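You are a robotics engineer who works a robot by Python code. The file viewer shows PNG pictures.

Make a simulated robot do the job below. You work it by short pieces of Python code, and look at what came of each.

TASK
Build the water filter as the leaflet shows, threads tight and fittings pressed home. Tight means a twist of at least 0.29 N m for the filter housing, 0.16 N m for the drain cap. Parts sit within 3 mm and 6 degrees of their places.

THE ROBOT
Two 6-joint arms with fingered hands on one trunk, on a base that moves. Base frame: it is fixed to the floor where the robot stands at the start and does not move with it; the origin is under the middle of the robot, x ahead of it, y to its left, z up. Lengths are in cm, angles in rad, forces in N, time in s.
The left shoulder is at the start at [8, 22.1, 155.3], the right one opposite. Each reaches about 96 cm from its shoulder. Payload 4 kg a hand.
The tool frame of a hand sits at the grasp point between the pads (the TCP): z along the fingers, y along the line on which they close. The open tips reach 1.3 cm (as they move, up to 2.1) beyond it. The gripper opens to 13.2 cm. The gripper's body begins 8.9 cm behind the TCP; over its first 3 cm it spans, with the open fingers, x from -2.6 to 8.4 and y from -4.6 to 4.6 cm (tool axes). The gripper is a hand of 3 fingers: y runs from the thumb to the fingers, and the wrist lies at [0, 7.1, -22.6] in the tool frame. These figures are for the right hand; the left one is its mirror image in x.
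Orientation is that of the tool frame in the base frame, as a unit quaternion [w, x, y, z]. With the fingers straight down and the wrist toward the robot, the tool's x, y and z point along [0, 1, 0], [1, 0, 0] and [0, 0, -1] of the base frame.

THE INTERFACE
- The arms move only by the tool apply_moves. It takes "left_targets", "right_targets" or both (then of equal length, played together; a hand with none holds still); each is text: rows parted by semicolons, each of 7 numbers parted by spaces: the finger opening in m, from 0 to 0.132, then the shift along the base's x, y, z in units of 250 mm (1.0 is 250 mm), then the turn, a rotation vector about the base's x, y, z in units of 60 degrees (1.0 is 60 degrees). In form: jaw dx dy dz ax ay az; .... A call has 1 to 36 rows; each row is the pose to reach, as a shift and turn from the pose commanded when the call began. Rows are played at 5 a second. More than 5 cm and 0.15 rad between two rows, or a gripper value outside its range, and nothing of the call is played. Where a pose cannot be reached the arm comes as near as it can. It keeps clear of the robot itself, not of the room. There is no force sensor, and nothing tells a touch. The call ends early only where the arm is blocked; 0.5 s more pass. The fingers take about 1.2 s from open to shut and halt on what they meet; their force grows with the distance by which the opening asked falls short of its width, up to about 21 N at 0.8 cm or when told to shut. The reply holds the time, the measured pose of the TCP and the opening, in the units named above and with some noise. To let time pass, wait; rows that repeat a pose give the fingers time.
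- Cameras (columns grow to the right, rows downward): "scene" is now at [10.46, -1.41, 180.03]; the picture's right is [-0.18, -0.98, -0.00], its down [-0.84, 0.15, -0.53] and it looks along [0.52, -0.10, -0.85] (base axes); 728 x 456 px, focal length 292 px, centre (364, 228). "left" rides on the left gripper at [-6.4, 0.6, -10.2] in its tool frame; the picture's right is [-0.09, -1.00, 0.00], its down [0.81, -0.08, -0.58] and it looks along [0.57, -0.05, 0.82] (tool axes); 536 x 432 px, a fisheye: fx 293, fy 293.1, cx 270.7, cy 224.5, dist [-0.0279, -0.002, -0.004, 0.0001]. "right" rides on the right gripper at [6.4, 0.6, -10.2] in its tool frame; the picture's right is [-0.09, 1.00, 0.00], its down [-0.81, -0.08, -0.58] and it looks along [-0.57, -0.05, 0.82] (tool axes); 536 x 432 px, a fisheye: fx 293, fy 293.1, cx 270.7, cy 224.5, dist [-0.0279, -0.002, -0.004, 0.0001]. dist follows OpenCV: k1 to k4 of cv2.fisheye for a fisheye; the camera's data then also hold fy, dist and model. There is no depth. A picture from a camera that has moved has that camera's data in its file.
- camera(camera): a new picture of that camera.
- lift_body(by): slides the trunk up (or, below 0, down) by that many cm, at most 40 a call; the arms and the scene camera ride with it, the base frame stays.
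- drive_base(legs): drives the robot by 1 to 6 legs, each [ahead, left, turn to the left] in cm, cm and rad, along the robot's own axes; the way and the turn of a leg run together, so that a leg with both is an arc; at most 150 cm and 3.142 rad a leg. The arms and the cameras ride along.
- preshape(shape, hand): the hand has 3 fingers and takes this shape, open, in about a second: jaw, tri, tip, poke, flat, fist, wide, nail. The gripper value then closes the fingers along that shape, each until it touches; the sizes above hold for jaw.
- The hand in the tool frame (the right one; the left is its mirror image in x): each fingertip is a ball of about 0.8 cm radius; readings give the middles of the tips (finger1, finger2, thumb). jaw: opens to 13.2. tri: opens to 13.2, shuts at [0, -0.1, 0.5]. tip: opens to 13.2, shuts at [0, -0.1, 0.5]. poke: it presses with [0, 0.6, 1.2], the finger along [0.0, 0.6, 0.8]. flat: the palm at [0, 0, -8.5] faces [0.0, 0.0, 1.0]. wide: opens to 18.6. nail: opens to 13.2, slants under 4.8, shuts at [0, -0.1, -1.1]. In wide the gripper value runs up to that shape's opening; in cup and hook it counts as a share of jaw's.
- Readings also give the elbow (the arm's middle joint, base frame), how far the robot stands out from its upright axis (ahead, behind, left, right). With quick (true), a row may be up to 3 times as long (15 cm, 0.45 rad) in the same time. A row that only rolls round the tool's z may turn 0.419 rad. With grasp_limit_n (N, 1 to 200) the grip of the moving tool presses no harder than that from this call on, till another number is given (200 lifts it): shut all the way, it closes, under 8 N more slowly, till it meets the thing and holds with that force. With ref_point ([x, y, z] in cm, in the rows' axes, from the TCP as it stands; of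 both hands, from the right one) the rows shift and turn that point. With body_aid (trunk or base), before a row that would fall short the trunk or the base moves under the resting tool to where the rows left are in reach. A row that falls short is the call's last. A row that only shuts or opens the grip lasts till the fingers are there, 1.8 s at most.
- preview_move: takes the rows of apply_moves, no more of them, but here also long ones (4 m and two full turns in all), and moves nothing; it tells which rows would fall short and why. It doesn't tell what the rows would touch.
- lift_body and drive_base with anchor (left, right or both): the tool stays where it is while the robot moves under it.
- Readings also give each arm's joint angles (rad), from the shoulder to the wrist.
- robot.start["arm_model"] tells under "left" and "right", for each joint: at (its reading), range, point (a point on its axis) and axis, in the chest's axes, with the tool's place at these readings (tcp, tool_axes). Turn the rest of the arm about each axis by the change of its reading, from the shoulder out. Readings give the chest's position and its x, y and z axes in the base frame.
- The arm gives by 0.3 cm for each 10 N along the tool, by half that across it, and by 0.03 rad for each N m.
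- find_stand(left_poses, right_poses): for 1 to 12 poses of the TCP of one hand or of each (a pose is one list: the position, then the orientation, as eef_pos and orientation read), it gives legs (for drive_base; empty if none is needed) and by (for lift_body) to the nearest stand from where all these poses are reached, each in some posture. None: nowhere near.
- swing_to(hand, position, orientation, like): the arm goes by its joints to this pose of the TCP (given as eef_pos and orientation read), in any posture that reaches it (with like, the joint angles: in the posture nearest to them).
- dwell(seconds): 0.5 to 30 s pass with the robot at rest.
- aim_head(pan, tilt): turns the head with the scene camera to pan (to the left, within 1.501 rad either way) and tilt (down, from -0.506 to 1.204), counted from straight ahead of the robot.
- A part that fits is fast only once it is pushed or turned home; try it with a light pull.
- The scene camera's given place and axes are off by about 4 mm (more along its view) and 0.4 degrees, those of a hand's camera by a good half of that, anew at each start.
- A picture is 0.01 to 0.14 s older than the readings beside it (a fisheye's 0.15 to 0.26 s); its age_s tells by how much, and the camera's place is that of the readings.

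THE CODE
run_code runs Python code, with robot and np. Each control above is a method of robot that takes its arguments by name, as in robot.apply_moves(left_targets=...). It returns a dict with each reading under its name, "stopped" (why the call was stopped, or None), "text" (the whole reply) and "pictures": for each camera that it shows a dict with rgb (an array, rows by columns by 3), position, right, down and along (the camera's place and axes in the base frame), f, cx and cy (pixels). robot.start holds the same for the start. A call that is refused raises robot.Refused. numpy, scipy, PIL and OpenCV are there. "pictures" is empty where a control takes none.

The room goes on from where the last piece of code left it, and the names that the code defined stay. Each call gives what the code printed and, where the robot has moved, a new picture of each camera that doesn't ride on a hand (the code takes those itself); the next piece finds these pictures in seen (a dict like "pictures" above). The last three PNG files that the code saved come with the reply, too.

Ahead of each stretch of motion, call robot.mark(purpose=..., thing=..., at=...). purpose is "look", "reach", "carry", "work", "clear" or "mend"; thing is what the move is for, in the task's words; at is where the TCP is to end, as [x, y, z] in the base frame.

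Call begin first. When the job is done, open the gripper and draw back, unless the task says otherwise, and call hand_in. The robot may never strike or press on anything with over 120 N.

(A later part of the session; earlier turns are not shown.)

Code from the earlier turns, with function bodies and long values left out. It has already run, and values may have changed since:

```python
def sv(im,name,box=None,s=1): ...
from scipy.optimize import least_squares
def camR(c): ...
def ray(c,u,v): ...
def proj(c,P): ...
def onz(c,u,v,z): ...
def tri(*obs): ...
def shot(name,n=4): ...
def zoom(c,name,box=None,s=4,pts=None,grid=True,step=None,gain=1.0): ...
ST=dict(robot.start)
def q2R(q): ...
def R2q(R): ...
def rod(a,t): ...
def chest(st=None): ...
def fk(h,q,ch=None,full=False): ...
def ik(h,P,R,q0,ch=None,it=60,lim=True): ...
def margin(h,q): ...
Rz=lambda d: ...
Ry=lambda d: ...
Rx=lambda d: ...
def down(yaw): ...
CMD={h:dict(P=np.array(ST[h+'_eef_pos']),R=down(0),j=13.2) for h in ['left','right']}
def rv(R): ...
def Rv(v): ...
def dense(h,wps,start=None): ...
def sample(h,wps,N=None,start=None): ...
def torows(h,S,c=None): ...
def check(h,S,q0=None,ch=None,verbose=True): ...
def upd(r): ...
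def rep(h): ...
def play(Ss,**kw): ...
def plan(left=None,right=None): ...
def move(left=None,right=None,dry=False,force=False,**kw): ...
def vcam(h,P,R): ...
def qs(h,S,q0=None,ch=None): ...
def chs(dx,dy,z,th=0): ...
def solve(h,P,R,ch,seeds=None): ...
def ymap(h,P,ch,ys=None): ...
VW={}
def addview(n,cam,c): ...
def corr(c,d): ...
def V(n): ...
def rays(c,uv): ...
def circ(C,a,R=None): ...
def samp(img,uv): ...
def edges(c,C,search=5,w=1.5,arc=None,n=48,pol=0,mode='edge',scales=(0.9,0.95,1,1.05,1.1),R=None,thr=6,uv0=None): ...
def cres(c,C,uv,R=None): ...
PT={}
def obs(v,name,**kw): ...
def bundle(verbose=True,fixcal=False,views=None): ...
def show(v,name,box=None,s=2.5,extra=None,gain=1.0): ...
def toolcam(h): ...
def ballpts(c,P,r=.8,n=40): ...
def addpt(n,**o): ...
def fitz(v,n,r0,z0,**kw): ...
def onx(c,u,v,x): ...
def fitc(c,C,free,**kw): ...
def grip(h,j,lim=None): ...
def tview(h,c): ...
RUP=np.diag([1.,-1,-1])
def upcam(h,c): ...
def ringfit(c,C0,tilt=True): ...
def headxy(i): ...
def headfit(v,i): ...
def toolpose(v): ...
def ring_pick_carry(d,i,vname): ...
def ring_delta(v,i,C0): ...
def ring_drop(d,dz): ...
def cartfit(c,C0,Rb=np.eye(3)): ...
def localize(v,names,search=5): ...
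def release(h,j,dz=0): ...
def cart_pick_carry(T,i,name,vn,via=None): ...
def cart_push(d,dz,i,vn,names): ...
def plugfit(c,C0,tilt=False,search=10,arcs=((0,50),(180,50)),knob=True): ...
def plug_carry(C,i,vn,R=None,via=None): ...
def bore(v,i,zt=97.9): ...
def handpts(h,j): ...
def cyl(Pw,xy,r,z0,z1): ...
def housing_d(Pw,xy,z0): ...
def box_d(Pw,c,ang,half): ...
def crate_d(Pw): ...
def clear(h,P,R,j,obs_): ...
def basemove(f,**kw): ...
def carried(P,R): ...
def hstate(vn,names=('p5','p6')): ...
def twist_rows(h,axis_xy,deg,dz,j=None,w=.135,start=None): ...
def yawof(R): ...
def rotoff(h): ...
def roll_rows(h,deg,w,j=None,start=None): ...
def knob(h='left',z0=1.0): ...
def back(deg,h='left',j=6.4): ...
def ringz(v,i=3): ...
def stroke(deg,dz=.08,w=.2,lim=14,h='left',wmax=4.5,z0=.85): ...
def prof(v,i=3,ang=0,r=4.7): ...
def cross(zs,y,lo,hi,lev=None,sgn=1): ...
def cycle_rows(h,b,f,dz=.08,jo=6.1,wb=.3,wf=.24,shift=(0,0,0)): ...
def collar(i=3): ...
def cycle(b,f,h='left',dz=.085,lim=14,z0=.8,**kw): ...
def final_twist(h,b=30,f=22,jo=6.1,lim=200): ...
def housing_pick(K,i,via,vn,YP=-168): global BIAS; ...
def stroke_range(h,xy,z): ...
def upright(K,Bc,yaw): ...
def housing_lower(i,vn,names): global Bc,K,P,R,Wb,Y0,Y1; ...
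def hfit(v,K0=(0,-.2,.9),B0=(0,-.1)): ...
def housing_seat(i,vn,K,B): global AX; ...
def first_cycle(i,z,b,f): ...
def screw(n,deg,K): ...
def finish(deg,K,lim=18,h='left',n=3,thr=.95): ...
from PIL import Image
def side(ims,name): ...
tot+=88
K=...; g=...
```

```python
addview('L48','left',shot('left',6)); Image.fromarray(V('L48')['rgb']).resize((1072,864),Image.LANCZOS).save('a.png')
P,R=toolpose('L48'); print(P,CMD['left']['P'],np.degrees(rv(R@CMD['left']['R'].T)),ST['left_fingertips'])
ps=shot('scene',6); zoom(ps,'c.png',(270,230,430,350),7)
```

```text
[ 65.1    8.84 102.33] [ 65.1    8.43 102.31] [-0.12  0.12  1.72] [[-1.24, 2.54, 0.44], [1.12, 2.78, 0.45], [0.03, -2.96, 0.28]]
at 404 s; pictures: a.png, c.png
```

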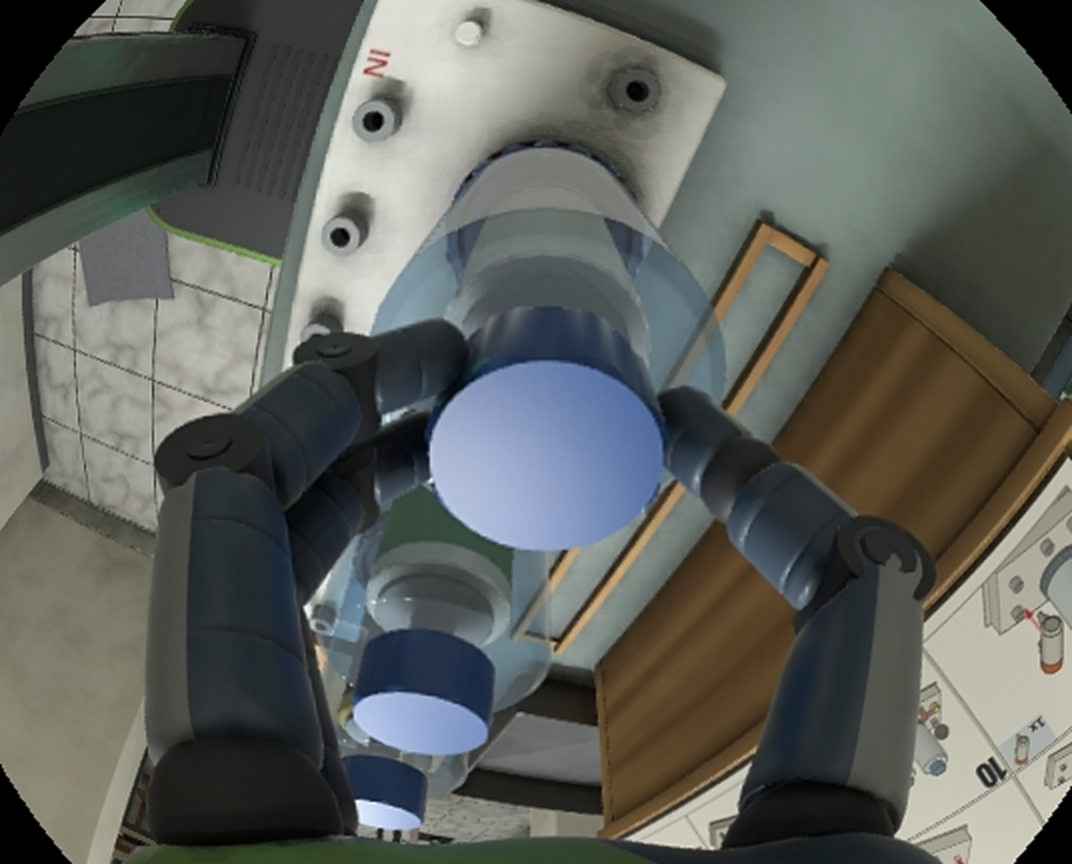

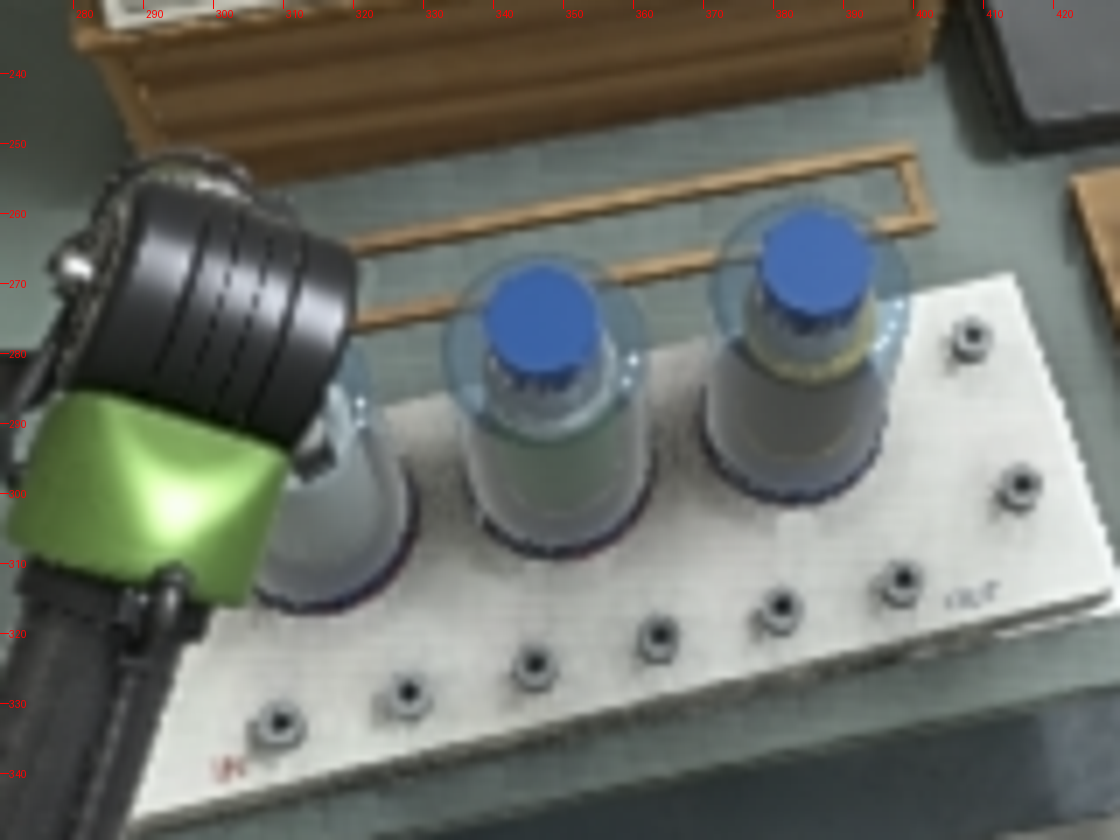

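```python
addview('R27','right',shot('right',10))
for v in VW:
    c=V(v); uv=proj(c,np.array([60,-46,83.]))
    if 0<uv[0]<c['rgb'].shape[1] and 0<uv[1]<c['rgb'].shape[0] and (np.array([60,-46,83.])-c['position'])@np.array(c['along'])>0:
        print(v,np.round(c['position'],1),uv.round(0),round(np.linalg.norm(np.array([60,-46,83.])-c['position'])))
zoom(V('R27'),'a.png',(100,40,330,290),5)
```

```text
S0 [ 10.   -1.4 180.6] [454. 235.] 118
S2 [ 26.9  -1.2 173.9] [477. 267.] 107
L1 [ 61.9  36.4 115.5] [ 94. 351.] 89
L2 [ 62.   36.3 115.5] [ 94. 351.] 89
L3 [ 62.   36.3 115.5] [ 94. 351.] 89
L4 [ 62.   36.3 115.5] [ 94. 351.] 89
R13 [ 43.6 -45.7 110.4] [185. 184.] 32
L7 [ 59.1 -10.3 108.5] [115. 281.] 44
R14 [ 43.6 -45.7 110.4] [185. 184.] 32
L8 [ 59.  -10.5 106.5] [111. 291.] 43
R15 [ 43.4 -45.6 110.4] [184. 184.] 32
L9 [ 61.6  36.6 105.2] [ 62. 369.] 86
R16 [ 43.5 -45.6 110.4] [184. 184.] 32
L10 [ 60.    1.5 108.6] [ 93. 312.] 54
L11 [ 59.9   1.5 106.5] [ 89. 320.] 53
L12 [ 73.3  29.2 105.3] [ 25. 337.] 80
L13 [ 60.8  13.6 108.6] [ 79. 333.] 65
L14 [ 60.9  13.4 106.4] [ 75. 340.] 64
S3 [ 26.6  -1.3 173.7] [477. 267.] 106
L15 [53.9 40.2 96. ] [ 77. 413.] 87
L16 [53.8 40.  93.5] [ 76. 420.] 87
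L17 [53.8 40.2 93.8] [ 76. 419.] 87
L18 [54.  40.  93.7] [ 75. 419.] 87
L19 [ 59.2 -10.3 111.9] [121. 265.] 46
L20 [ 59.  -10.3 110. ] [118. 274.] 45
R17 [ 43.4 -45.6 110.4] [184. 184.] 32
L21 [72.2 37.1 95.3] [ 18. 379.] 85
S4 [ 26.8  -1.3 173.6] [477. 267.] 106
L22 [72.2 37.  93.6] [ 16. 383.] 85
L23 [ 59.9   2.1 111.8] [ 99. 300.] 56
L24 [ 59.8   1.7 110.1] [ 96. 305.] 55
L27 [ 60.7  13.9 112. ] [ 84. 321.] 67
L28 [ 60.7  13.9 110. ] [ 81. 327.] 66
S5 [ 26.7  -1.4 173.7] [476. 267.] 106
L29 [ 92.2  35.5 114.9] [ 45. 329.] 93
L30 [ 99.   41.7 108.3] [ 18. 340.] 99
L31 [ 98.9  41.5 108.2] [ 18. 340.] 99
L32 [ 98.9  41.5 118.5] [ 31. 315.] 102
L33 [ 61.1  -9.3 129.8] [201. 228.] 60
R18 [ 42.  -44.5 120.6] [204. 163.] 42
L34 [ 57.6 -11.9 114.5] [ 79. 207.] 47
R19 [ 42.  -44.5 120.6] [204. 163.] 42
L35 [ 57.5 -12.  113.5] [ 79. 208.] 46
R20 [ 41.8 -44.5 120.7] [204. 163.] 42
L36 [ 67.3  -9.8 113.4] [362. 287.] 48
R21 [ 41.9 -44.4 120.7] [203. 163.] 42
L37 [ 57.5 -12.3 113.4] [ 78. 209.] 45
R22 [ 42.  -44.5 120.6] [204. 163.] 42
R23 [ 41.9 -44.5 120.7] [204. 164.] 42
R24_0 [ 41.9 -44.5 120.6] [204. 163.] 42
R24_1 [ 41.9 -44.5 120.6] [204. 163.] 42
R25 [ 41.9 -44.4 120.6] [204. 163.] 42
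R26 [ 41.9 -44.4 120.6] [204. 163.] 42
Rc1 [ 41.9 -44.5 120.6] [204. 163.] 42
Rc2 [ 42.  -44.5 120.6] [204. 163.] 42
Rc3 [ 41.9 -44.5 120.6] [204. 163.] 42
Rc4 [ 41.9 -44.5 120.6] [204. 163.] 42
Rc5 [ 41.9 -44.6 120.6] [204. 164.] 42
L39 [ 66.9 -10.4 112.7] [370. 285.] 47
S6 [ 30.1   1.  183.6] [463. 275.] 115
L40 [ 95.7  27.3 108.3] [ 43. 343.] 85
L41g [ 95.9  27.4 108.4] [ 43. 342.] 86
L41 [ 62.3   2.7 129.4] [194. 271.] 67
L42 [ 58.5  -0.7 114.5] [ 35. 215.] 55
L42s [ 58.7  -0.9 113.9] [ 32. 217.] 55
L43 [ 83.2  42.3 108.5] [ 24. 340.] 95
L44g [ 83.3  42.7 108.2] [ 24. 341.] 95
L44 [ 63.1  14.6 129.5] [182. 300.] 76
L46 [ 66.6  15.2 113.5] [291. 367.] 69
L47 [ 66.3  15.2 113.2] [291. 368.] 68
L48 [ 63.1  15.2 112.6] [181. 361.] 68
R27 [ 42.  -44.4 120.8] [204. 162.] 42
at 404 s; pictures: a.png
```

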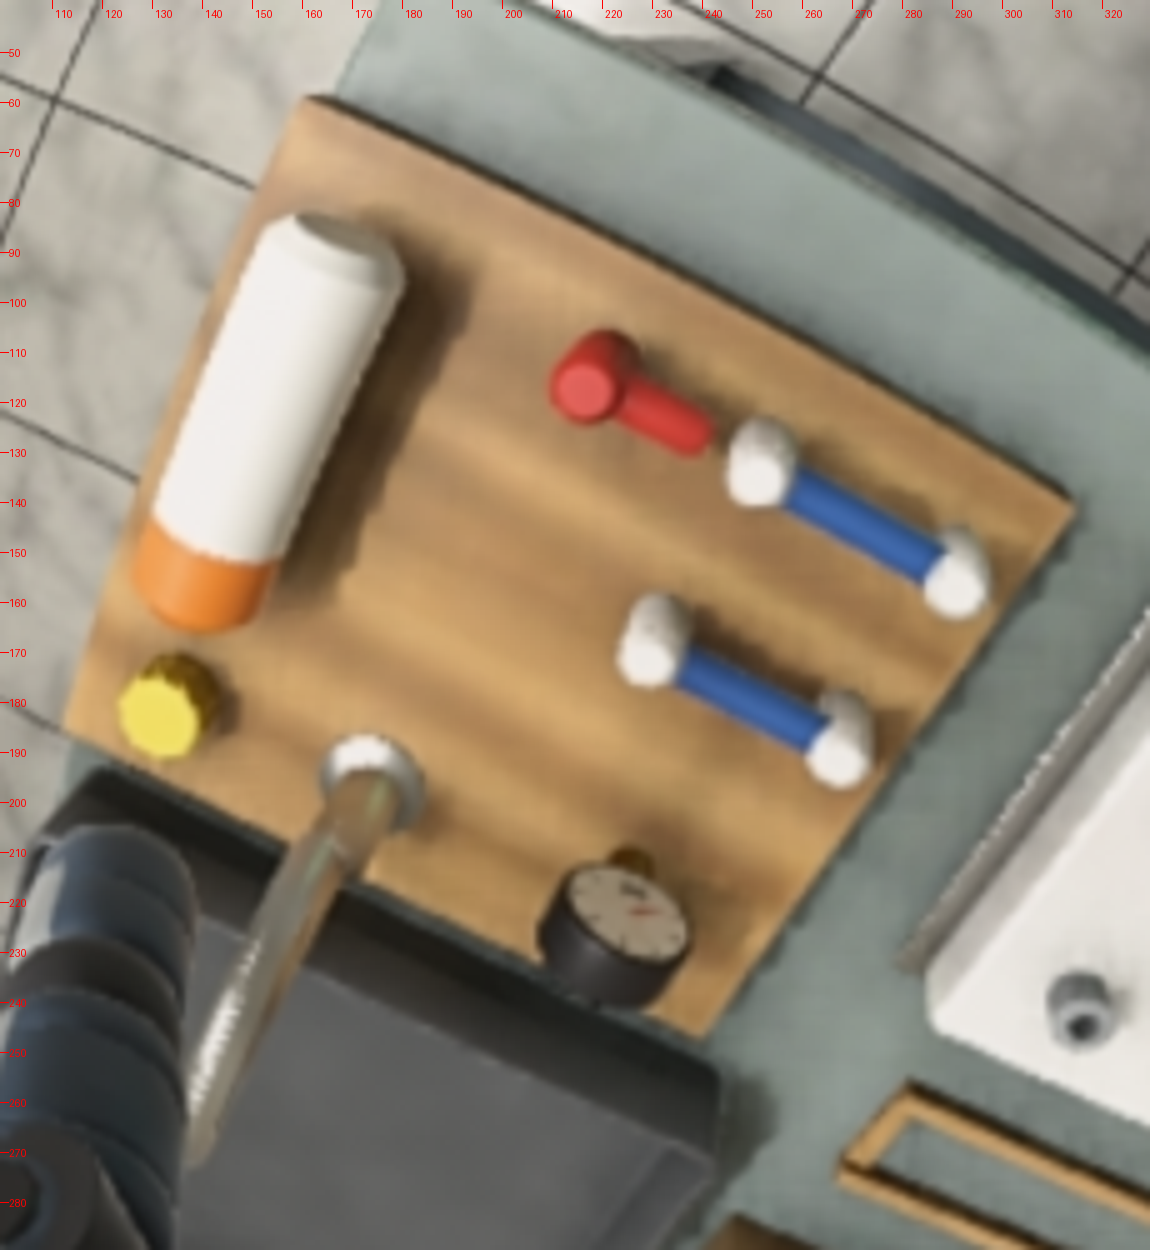

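```python
def around(v,P,r,s,name=None,gain=1.0,pts=None,step=None):
    c=V(v) if isinstance(v,str) else v; u=proj(c,np.array(P,float)); 
    rx,ry=(r,r) if np.isscalar(r) else r
    return zoom(c,name,(u[0]-rx,u[1]-ry,u[0]+rx,u[1]+ry),s,gain=gain,pts=pts,step=step)
zoom(V('R13'),'a.png',(50,40,340,330),4)
side([around(v,[60,-46,87],(75,75),5) for v in ['L33','L36']],'b.png')
side([around(v,[60,-46,87],(75,75),5) for v in ['L37','L7']],'c.png')
```

```text
at 404 s; pictures: a.png, b.png, c.png
```

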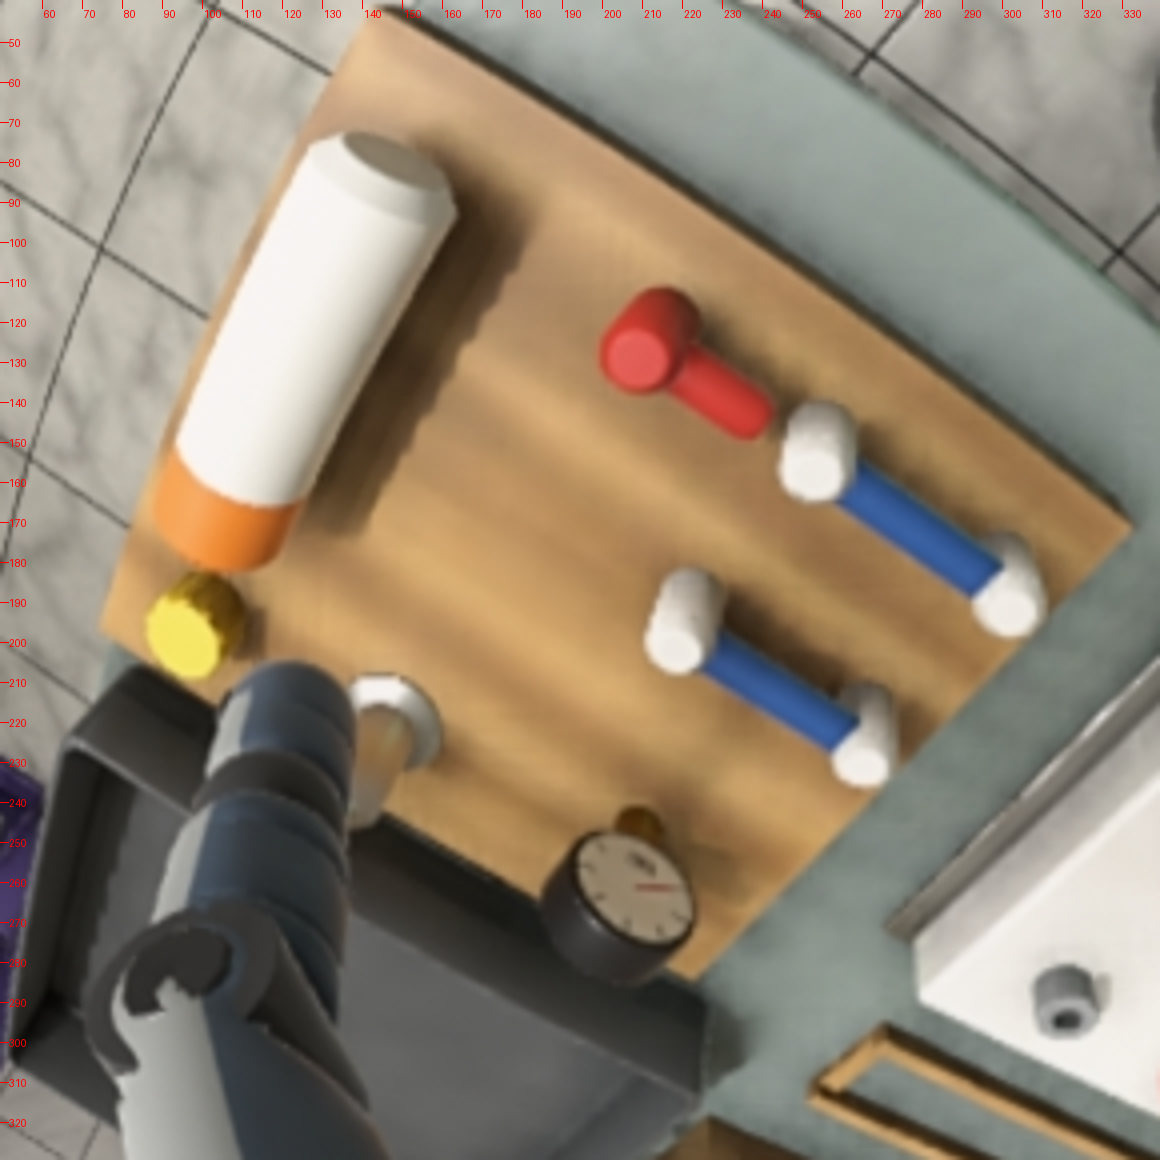

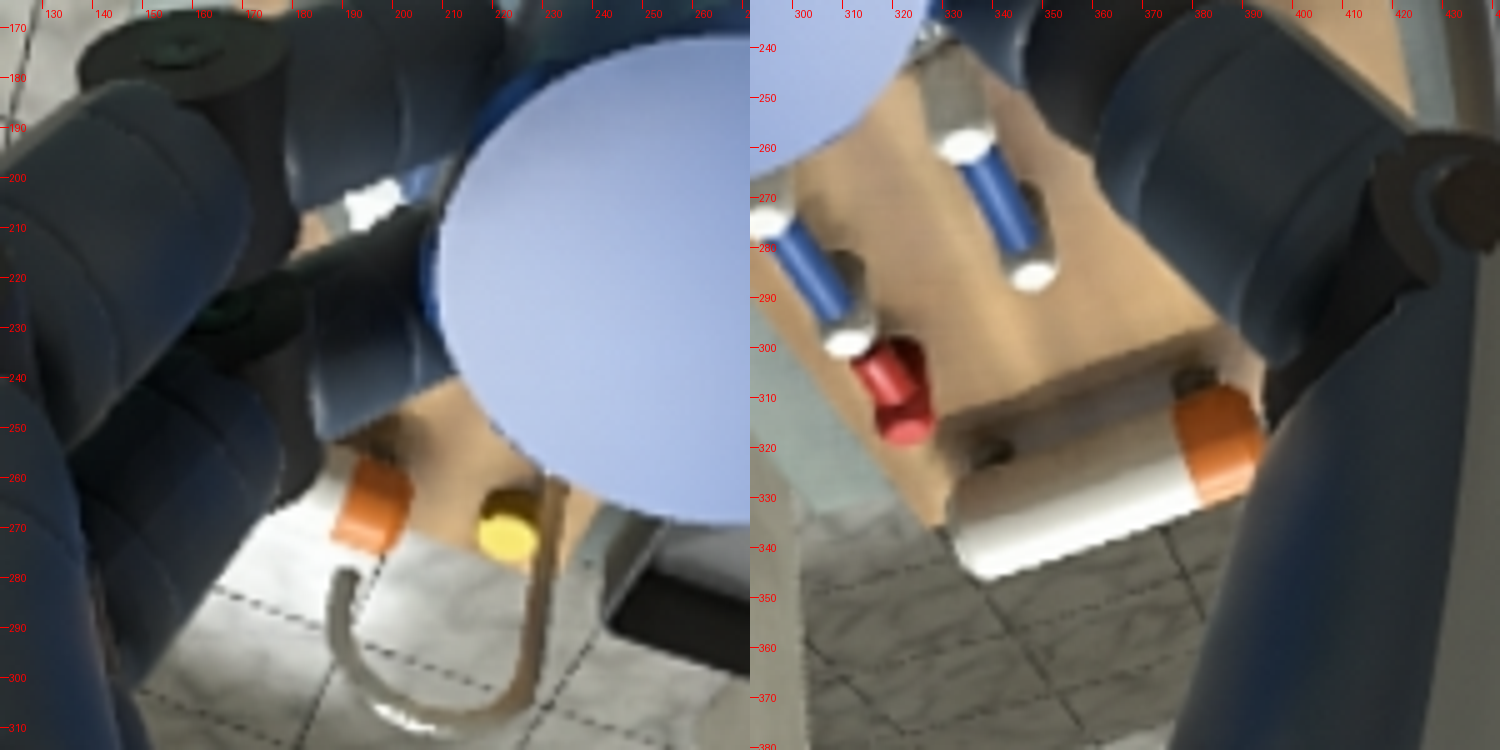

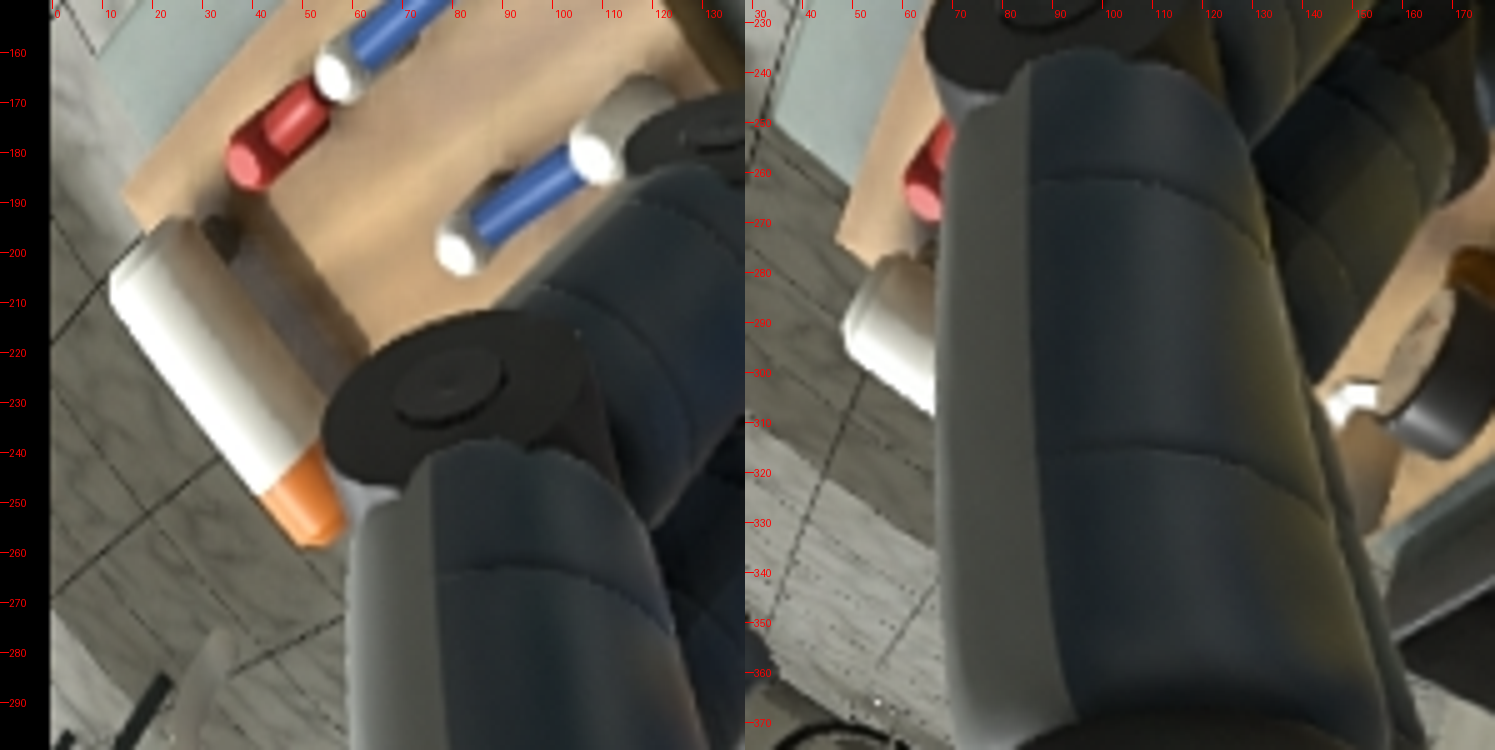

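```python
addpt('cap',R27=(131.5,183.1),R13=(95.5,198.7),L33=(223.2,272))
addpt('val',R27=(216.5,117.1),R13=(209,129),L36=(322,317),L37=(38.6,182.6))
addpt('jBr',R27=(250.9,135.9),R13=(253.2,157.7),L36=(310.6,299.2),L37=(56.2,165.2))
addpt('jBl',R27=(290.5,157.9),R13=(302,191.2),L36=(295.2,275))
addpt('jAr',R27=(229.1,171.5),R13=(218.5,200.7),L36=(348.2,285.8),L37=(80.6,200.6))
addpt('jAl',R27=(267.1,191.5),R13=(265,229.5),L36=(334.8,259.6),L37=(108.4,181.6))
addpt('bFR',R27=(160.5,58.5),R13=(143.3,41.5),L36=(327.6,335.6),L37=(14,187.6))
addpt('bFL',R27=(314.9,141.5),R13=(332.5,171.3))
addpt('bBL',R27=(240.5,246.5),R13=(223.3,284))
addpt('bBR',R27=(111.9,185.1),R13=(74.5,197))
for n in['pf1','pf2','p6']: print(n,len(obs('R27',n,search=3,pol=1,scales=(1,),w=1.5)))
bundle(verbose=['cap','val','jBr','jBl','jAr','jAl','bFR','bFL','bBL','bBR','pf1','pf2','p6','p1','pg'])
```

```text
pf1 48
pf2 48
p6 48
cost 516.8 it 6
left [-0.14 -0.1  -0.21  0.18  0.19 -0.01] sd [0.03 0.08 0.1  0.05 0.05 0.05]
right [-0.09 -0.05 -0.36  0.19  0.14  0.08] sd [0.05 0.08 0.1  0.06 0.05 0.06]
scene [ 0.11  0.13 -0.71 -0.08 -0.04  0.07] sd [0.31 0.31 0.27 0.19 0.19 0.17]
p1     [55.94 12.28 85.59  0.5 ] sd [0.03 0.03 0.13] R2:0.09 R3:0.09 L1:0.18 L2:0.16 R6:0.26 L13:0.10 L14:0.15 L27:0.07 L28:0.08 L44:0.22 L45:0.16 L45s:0.14 L46:0.08 L47:0.13
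p6     [ 53.66 -17.61  85.57   0.5 ] sd [0.04 0.04 0.13] R11:0.40 R13:0.11 L7:0.11 R14:0.13 L8:0.13 L19:0.07 L20:0.08 L33:0.16 R18:0.15 L34:0.13 R19:0.12 L35:0.09 R20:0.21 R21:0.13 R22:0.21 R23:0.21 R24_0:0.19 R24_1:0.20 R25:0.20 R26:0.17 Rc1:0.17 Rc2:0.15 Rc3:0.16 Rc4:0.17 Rc5:0.11 R27:0.13
pf1    [ 56.32 -24.84  85.56   0.48] sd [0.04 0.04 0.13] R13:0.10 L7:0.17 R14:0.10 L8:0.35 R18:0.11 R19:0.10 R20:0.08 R21:0.14 R22:0.09 R23:0.15 R24_0:0.07 R24_1:0.08 R25:0.10 R26:0.07 Rc1:0.07 Rc2:0.06 Rc3:0.10 Rc4:0.06 Rc5:0.10 R27:0.06
pf2    [ 64.31 -25.44  85.56   0.48] sd [0.04 0.04 0.13] R11:0.53 R13:0.11 R14:0.19 R18:0.15 R19:0.12 R20:0.08 R21:0.12 R22:0.17 R23:0.13 R24_0:0.12 R24_1:0.08 R25:0.12 R26:0.08 Rc1:0.12 Rc2:0.10 Rc3:0.17 Rc4:0.10 Rc5:0.14 R27:0.13
pg     [67.01 16.74 85.59  0.5 ] sd [0.03 0.03 0.13] R2:0.11 R3:0.15 L1:0.15 L2:0.15 R4:0.08 R6:0.12 L5:0.09 L13:0.14 L14:0.16 L27:0.13 L28:0.12 L29:0.15 L44:0.30 L46:0.36 L47:0.31
bBL    [ 72.63 -35.09  81.84] sd [0.64 0.23 0.71] R27:0.3 R13:0.2
bBR    [ 70.53 -59.42  81.83] sd [0.72 0.38 0.85] R27:0.3 R13:0.2
bFL    [ 50.92 -32.91  81.51] sd [0.2  0.3  0.77] R27:0.1 R13:0.0
bFR    [ 48.58 -57.3   81.76] sd [0.08 0.12 0.22] R27:0.6 R13:0.2 L36:0.2 L37:0.3
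cap    [ 67.3  -55.43  83.76] sd [0.16 0.12 0.24] R27:0.2 R13:0.2 L33:0.2
jAl    [ 59.57 -36.21  84.75] sd [0.07 0.06 0.16] R27:0.2 R13:0.4 L36:0.3 L37:0.2
jAr    [ 58.98 -42.18  84.83] sd [0.07 0.07 0.17] R27:0.1 R13:0.2 L36:0.1 L37:0.3
jBl    [ 53.61 -35.62  84.78] sd [0.07 0.07 0.17] R27:0.4 R13:0.7 L36:0.6
jBr    [ 53.03 -41.56  84.91] sd [0.07 0.06 0.17] R27:0.6 R13:0.1 L36:0.8 L37:0.1
val    [ 52.54 -46.5   85.17] sd [0.07 0.07 0.18] R27:0.5 R13:0.3 L36:1.2 L37:0.5
at 404 s; pictures: none, as the robot has not moved
```

```python
TB=-5.55; BX=Rz(TB)[:,0]; BY=Rz(TB)[:,1]; ZB=81.7
def onplane(v,uv,P0,n):
    o,d=ray(V(v) if isinstance(v,str) else v,*uv); return o+d*((np.array(P0)-o)@n)/(d@n)
side([around('R27',[67.7,-48.6,83],22,12,step=5),around('R13',[67.7,-48.6,83],22,12,step=5),around('L33',[64,-48.3,97],(28,32),9,step=5)],'a.png')
side([around('R27',[67.3,-55.4,83],18,14,step=5),around('R13',[67.3,-55.4,83],18,14,step=5),around('L33',[67.3,-55.4,83],18,14,step=5)],'b.png')
addview('S7','scene',shot('scene',12))
side([around(v,[61,-46,90],(45,45),8,step=10) for v in ['S7','S2']],'c.png')
```

```text
at 404 s; pictures: a.png, b.png, c.png
```

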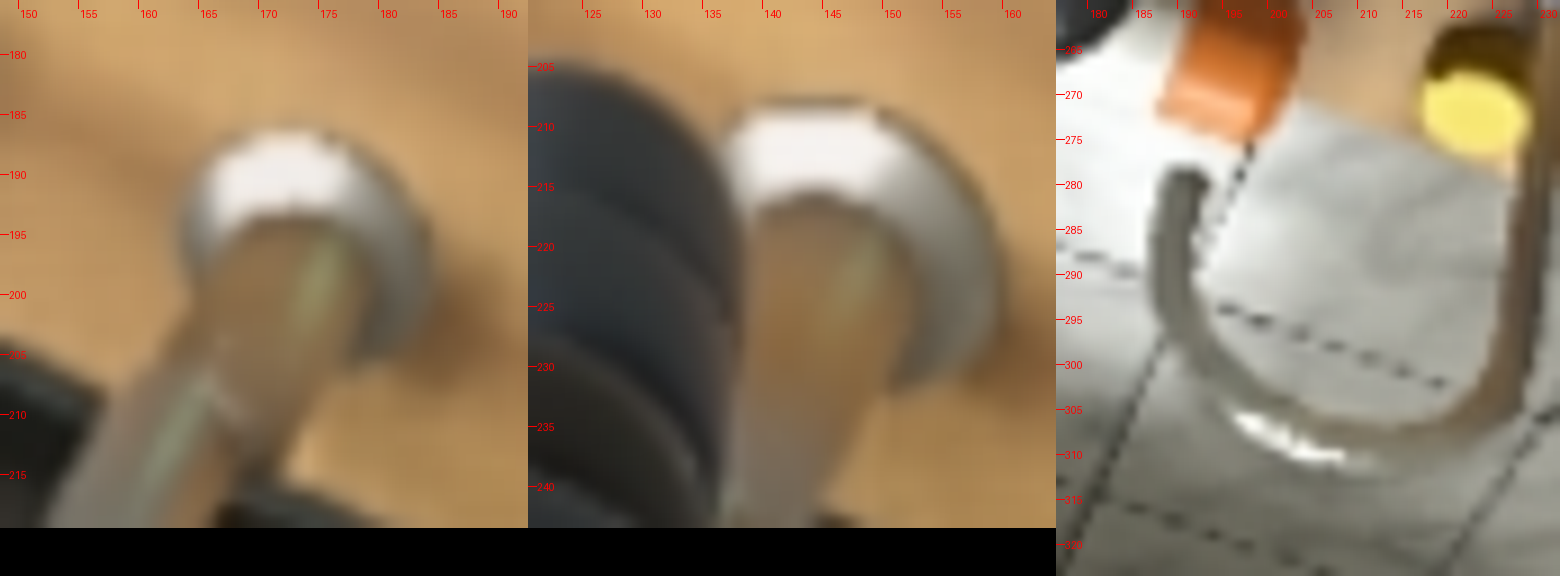

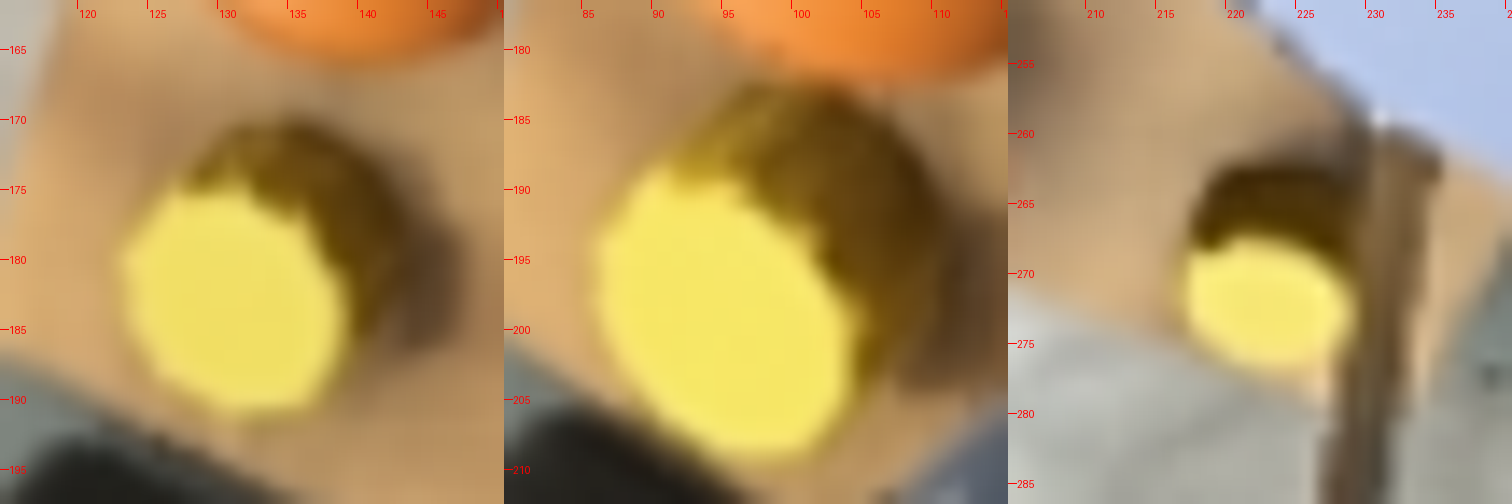

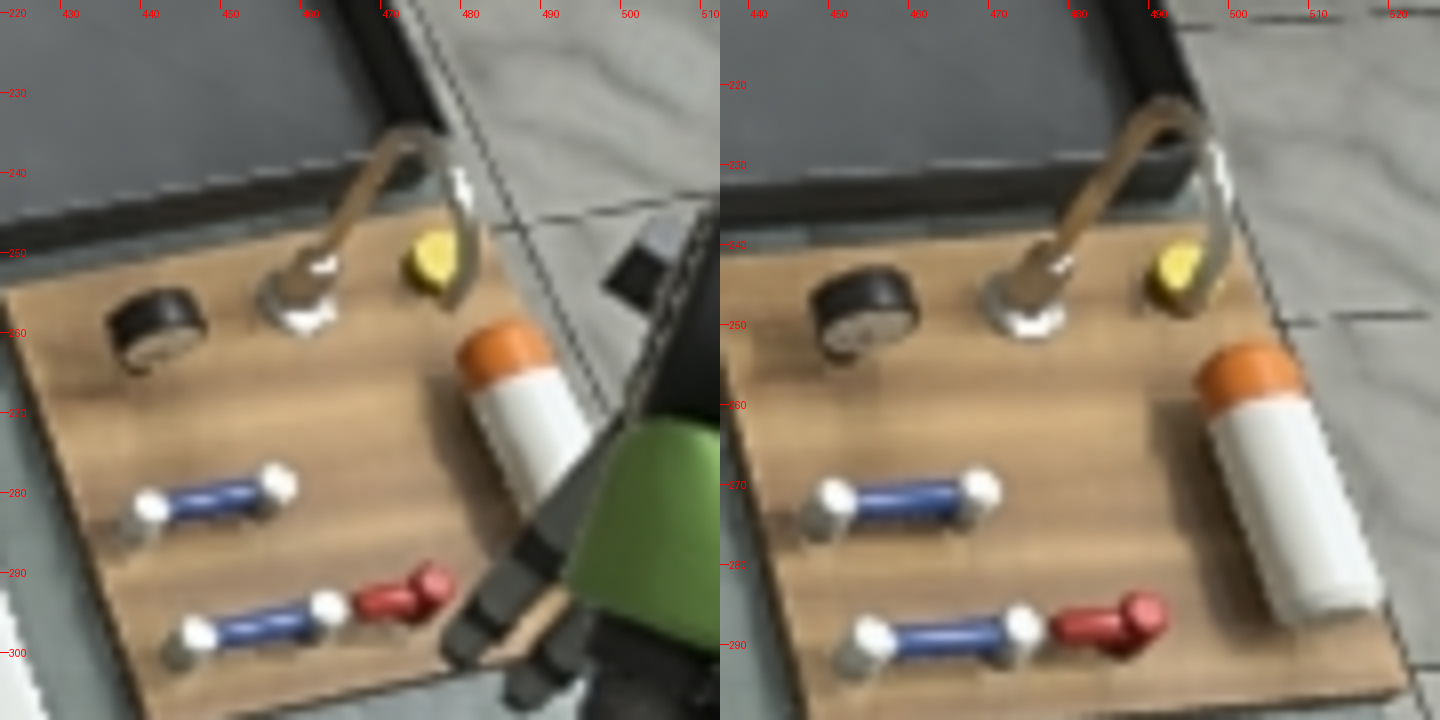

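```python
for v in['R27','R13','L33']:
    for z in (83.5,83.76):
        print(v,fitc(V(v),np.r_[PT['cap'][:2],z,1.2],[0,1,3],search=2,scales=(.95,1,1.05),pol=-1))
for v in['R27','R13']: print('tapbase',v,fitc(V(v),np.r_[67.9,-48.7,82.0,1.7],[0,1,3],search=3,scales=(.95,1,1.05),arc=(180,110) if v=='R27' else (200,60)))
T0=np.array([68.0,-48.6,ZB])
for uv in[(231.5,265),(229,285),(226.5,302),(222,307.5),(213,309.5),(203,307.5),(195,303),(190,294),(189.3,286),(190.5,279)]:
    p=onplane('L33',uv,T0,BY); print(uv,p,(p-T0)@BX)
# inline filter: end face centre
print(tri((V('R27'),168,86.5),(V('R13'),145,78)))
```

```text
R27 (array([ 67.55, -55.57,  83.5 ,   1.36]), 48, np.float64(0.12760852958688987))
R27 (array([ 67.38, -55.48,  83.76,   1.35]), 48, np.float64(0.11714321889448048))
R13 (array([ 67.66, -55.55,  83.5 ,   1.36]), 40, np.float64(0.12596939014763764))
R13 (array([ 67.43, -55.46,  83.76,   1.35]), 39, np.float64(0.12145318890968407))
L33 (array([ 67.35, -55.88,  83.5 ,   1.37]), 48, np.float64(0.13137989992175636))
L33 (array([ 67.32, -55.63,  83.76,   1.37]), 47, np.float64(0.16911111829522035))
tapbase R27 (array([ 67.82, -48.34,  82.  ,   1.67]), 45, np.float64(0.2078588033680035))
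tapbase R13 (array([ 67.87, -48.54,  82.  ,   1.54]), 41, np.float64(0.12279549596852399))
(231.5, 265) [ 67.77 -48.58  88.14] -0.22774036858412333
(229, 285) [ 67.86 -48.59  93.48] -0.13954955847305756
(226.5, 302) [ 67.84 -48.58  97.57] -0.15605763939527714
(222, 307.5) [ 67.2  -48.52  99.06] -0.8068684407172605
(213, 309.5) [ 65.72 -48.38 100.09] -2.285901602337748
(203, 307.5) [ 64.01 -48.21 100.36] -4.007823515068154
(195, 303) [ 62.55 -48.07 100.01] -5.4742217841611645
(190, 294) [ 61.38 -47.96  98.53] -6.649808940014807
(189.3, 286) [ 60.92 -47.91  96.9 ] -7.115422632086784
(190.5, 279) [ 60.8  -47.9   95.28] -7.236683029474795
(array([ 50.25, -53.15,  88.04]), array([0.07, 0.07]))
at 404 s; pictures: none, as the robot has not moved
```

```python
from scipy.ndimage import gaussian_filter
def sil(c,A,B,r,ts):
    A=np.array(A,float);B=np.array(B,float); a=(B-A)/np.linalg.norm(B-A); o=np.array(c['position']); out=[]
    for sg in(1,-1):
        M=A+np.outer(ts,B-A); w=o-M; w-=np.outer(w@a,a); D=np.linalg.norm(w,axis=1)[:,None]; w/=D; s=np.cross(a,w)*sg
        out.append(M+r*(w*r/D+s*np.sqrt(1-(r/D)**2)))
    return out
def cedges(c,A,B,r,t0=.1,t1=.9,n=10,w=2,sides=(0,1),thr=4,mode=None):
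    img=gaussian_filter(c['rgb'].astype(float),(.6,.6,0)); ts=np.linspace(t0,t1,n); out=[]
    if mode is not None: img=(img@np.array(mode))[...,None]
    S0=sil(c,A,B,r,ts); S1=sil(c,A,B,r,ts+.01)
    for k in sides:
        p=proj(c,S0[k]); t=proj(c,S1[k])-p; nr=np.stack([t[:,1],-t[:,0]],1); nr/=np.linalg.norm(nr,axis=1)[:,None]
        ds=np.arange(-w,w+.01,.1); q=p[None]+ds[:,None,None]*nr[None]; g=np.linalg.norm(samp(img,q+.5*nr)-samp(img,q-.5*nr),axis=-1)
        kk=g.argmax(0); ww=np.maximum(g-g.max(0)*.75,0)*(np.abs(ds[:,None]-ds[kk])<1.3); off=(ww*ds[:,None]).sum(0)/np.maximum(ww.sum(0),1e-9); ok=(g.max(0)>thr)&(kk>0)&(kk<len(ds)-1)
        out.append((p+off[:,None]*nr)[ok])
    return np.vstack(out)
def cylres(c,A,B,r,uv):
    A=np.array(A,float); a=np.array(B,float)-A; a/=np.linalg.norm(a); d=rays(c,uv); o=np.array(c['position']); n=np.cross(d,a); s=np.linalg.norm(n,axis=1); n/=s[:,None]
    w=A-o; w=w-(w@a)*a
    return (np.abs(n@(A-o))-r)/(np.linalg.norm(w)/s)*293
def fitcyl(cams,model,x0,its=(2.5,1.3),**kw):
    """model(x) -> A,B,r ; cams: list of (camera, options)"""
    x=np.array(x0,float)
    for w in its:
        E=[cedges(c,*model(x),**{**dict(w=w),**kw,**o}) for c,o in cams]
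        s=least_squares(lambda y:np.r_[np.concatenate([cylres(c,*model(y),e) for (c,o),e in zip(cams,E) if len(e)]),(y-np.array(x0))*.2],x,loss='soft_l1',f_scale=.3); x=s.x
    return x,E,[round(float(np.sqrt(np.median(cylres(c,*model(x),e)**2))),2) if len(e) else None for (c,o),e in zip(cams,E)]
man={'R27':[(140.5,115.5),(130.9,141.5),(180.1,96.5),(168.5,122.5),(156.5,150.5)],'R13':[(125.8,78.3),(109.5,112),(94,149.5),(163.8,93.3),(144.5,127),(126,163.3)],
'L36':[(339.6,346.4),(361.6,339.2),(381.6,332.4),(336.6,324.6),(355.6,319.6),(375.6,313.6)],'L37':[(12,209.6),(27.6,230.6),(42,249),(28.6,195.2),(41.6,214.6),(54,231.6)]}
m=lambda x:(np.r_[52.5,x[0],x[1]],np.r_[60,x[2],x[1]],x[3])
s=least_squares(lambda y:np.concatenate([cylres(V(v),*m(y),np.array(q,float)) for v,q in man.items()]),[-54,85,-54.8,2]); print(s.x,s.fun)
x,E,rs=fitcyl([(V(v),{}) for v in man],m,s.x); print(x,rs,np.degrees(np.arctan2(x[2]-x[0],7.5)))
FA,FB,Fr=m(x)
side([zoom(V('R27'),None,(110,70,200,180),6,pts=E[0]),zoom(V('L36'),None,(320,290,410,360),8,pts=E[2],step=5)],'a.png')
```

```text
[-53.94  85.02 -54.65   1.93] [ 0.11 -0.1  -0.29  0.32  0.42  0.72  0.38  0.05  0.35  0.28  0.14  0.12  0.11  0.39  1.14 -0.34 -1.61 -0.68 -1.06 -0.99  0.13 -0.39 -0.76]
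[-53.99  84.91 -54.7    2.01] [0.19, 0.15, 0.26, 0.22] -5.403483509766474
at 404 s; pictures: a.png
```

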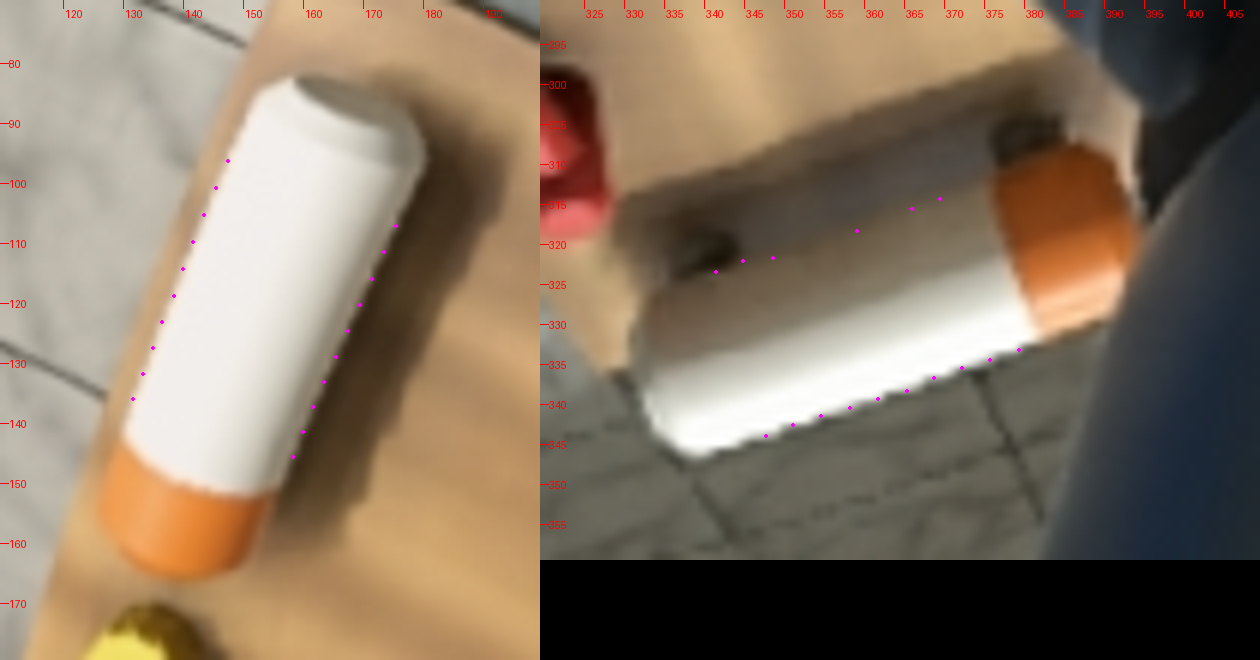

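```python
fa=(FB-FA)/np.linalg.norm(FB-FA); fn=np.cross([0,0,1.],fa)
print('front face',onplane('R27',(168,86.5),FA,[0,0,1.]),onplane('R13',(145,78),FA,[0,0,1.]))
print('stems',onplane('L36',(340.5,320.5),FA,fn),onplane('L36',(380.5,306),FA,fn),onplane('L37',(34.5,197),FA,fn))
print('orange start top',onplane('R27',(140.5,150.3),FA+[0,0,2],[0,0,1.]),'end',onplane('R27',(136,165),FA+[0,0,2],[0,0,1.]), onplane('L33',(198.5,275.5),FA,fn),onplane('L33',(188,272),FA,fn),onplane('L36',(338.5,346.3),FA,fn))
def seg_d(Pw,A,B,r):
    A=np.array(A,float);d=np.array(B,float)-A; t=np.clip((Pw-A)@d/(d@d),0,1); return np.linalg.norm(Pw-A-t[:,None]*d,axis=1)-r
def hcyl_d(Pw,A,B,r):
    A=np.array(A,float);d=np.array(B,float)-A; L=np.linalg.norm(d); d=d/L; t=(Pw-A)@d; dr=np.linalg.norm(Pw-A-t[:,None]*d,axis=1)-r; dz=np.maximum(t-L,-t)
    return np.where((dr>0)&(dz>0),np.hypot(dr,dz),np.maximum(dr,dz))
TAP=np.array([67.85,-48.45,ZB])
def tap_pts(T,ex):
    a=np.linspace(0,np.pi,9); P=[T,T+[0,0,15.2]]+[T+ex*(-3.5+3.5*np.cos(t))+[0,0,15.2+3.5*np.sin(t)] for t in a[1:]]+[T-7*ex+[0,0,13.4]]; return np.array(P)
def tap_d(Pw,T=None,ex=None):
    T=TAP if T is None else T; P=tap_pts(T,BX if ex is None else ex)
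    return np.minimum.reduce([seg_d(Pw,a,b,.55) for a,b in zip(P[:-1],P[1:])]+[cyl(Pw,T,1.1,T[2],T[2]+6),cyl(Pw,T,1.7,T[2],T[2]+.8)])
def inl_d(Pw): return hcyl_d(Pw,FA+fa*(51.2-52.5),FA+fa*(63.0-52.5),2.02)
CAP=np.array([67.37,-55.5,83.8])
for j in(4.0,):
  for y in range(60,361,15):
    print(y,[np.round(clear('right',CAP+[0,0,-.4],down(y),j,[f])[0],1) for f in(tap_d,inl_d)])
```

```text
front face [ 51.1  -53.95  84.91] [ 51.1  -54.22  84.91]
stems [ 52.9  -54.03  81.77] [ 60.87 -54.78  81.79] [ 53.01 -54.04  81.7 ]
orange start top [ 59.87 -54.35  86.91] end [ 62.19 -54.45  86.91] [ 62.17 -54.91  87.43] [ 59.83 -54.68  87.53] [ 51.73 -53.92  87.15]
60 [np.float64(-0.3), np.float64(2.2)]
75 [np.float64(-0.8), np.float64(3.2)]
90 [np.float64(-1.5), np.float64(2.3)]
105 [np.float64(-1.7), np.float64(1.3)]
120 [np.float64(-1.5), np.float64(0.2)]
135 [np.float64(-0.9), np.float64(-0.8)]
150 [np.float64(0.0), np.float64(-1.3)]
165 [np.float64(1.0), np.float64(-1.4)]
180 [np.float64(1.9), np.float64(-1.3)]
195 [np.float64(2.3), np.float64(-1.3)]
210 [np.float64(2.2), np.float64(-0.9)]
225 [np.float64(1.9), np.float64(0.0)]
240 [np.float64(0.9), np.float64(1.1)]
255 [np.float64(-0.1), np.float64(2.2)]
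270 [np.float64(-0.4), np.float64(3.1)]
285 [np.float64(0.4), np.float64(2.4)]
300 [np.float64(1.6), np.float64(1.3)]
315 [np.float64(2.2), np.float64(0.2)]
330 [np.float64(1.3), np.float64(-0.7)]
345 [np.float64(-0.5), np.float64(-1.4)]
360 [np.float64(-2.0), np.float64(-1.4)]
at 404 s; pictures: none, as the robot has not moved
```

```python
side([around(v,[57.6,17.3,84.6],16,9,step=5) for v in ['L1','L12','L13','L27','L45']],'a.png')
side([around(v,[57.6,17.3,84.6],16,9,step=5) for v in ['L14','L28','L44','L46','L48']],'b.png')
cp,cR=chest(); print(cp,np.degrees(rv(cR)))
print(' '*14+''.join('%-3d'%(y//10) if y%30==0 else '' for y in range(0,360,10)))
for dz in(0,-6,-12,-18):
    ch=(cp+[0,0,dz],cR)
    for n,P in[('cap',CAP+[0,0,-.4]),('cap hi',CAP+[0,0,20]),('nip',[57.6,17.3,85.6]),('nip hi',[50,17.3,97]),('pg',[67,16.7,91])]:
        print('%4d %-8s '%(dz,n)+ymap('right',np.array(P),ch))
```

```text
[ 21.19   3.91 158.58] [-0.05  0.05 -6.61]
              0  3  6  9  12 15 18 21 24 27 30 33 
   0 cap      ...........###.##...................
   0 cap hi   .++##########+.###########+.........
   0 nip      ............###########.###########.
   0 nip hi   +...........+##########+.##########+
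   0 pg       ............##########.##########...
  -6 cap      ......########.########.............
  -6 cap hi   ...++########+.+########+...........
  -6 nip      #######################.############
  -6 nip hi   .............+#########+.#########+.
  -6 pg       ##.....###############.+############
 -12 cap      ..###########+.############.........
 -12 cap hi   .....+#######+.+#######+............
 -12 nip      +.........++##########+.###########+
 -12 nip hi   ...............+#######+.########+..
 -12 pg       ..........+###########.+##########++
 -18 cap      ++###########+.############+++....++
 -18 cap hi   ......+######+.+######+.............
 -18 nip      ............+#########+.#########++.
 -18 nip hi   ................+######..+#####++...
 -18 pg       ............+########+.+########++..
at 404 s; pictures: a.png, b.png
```

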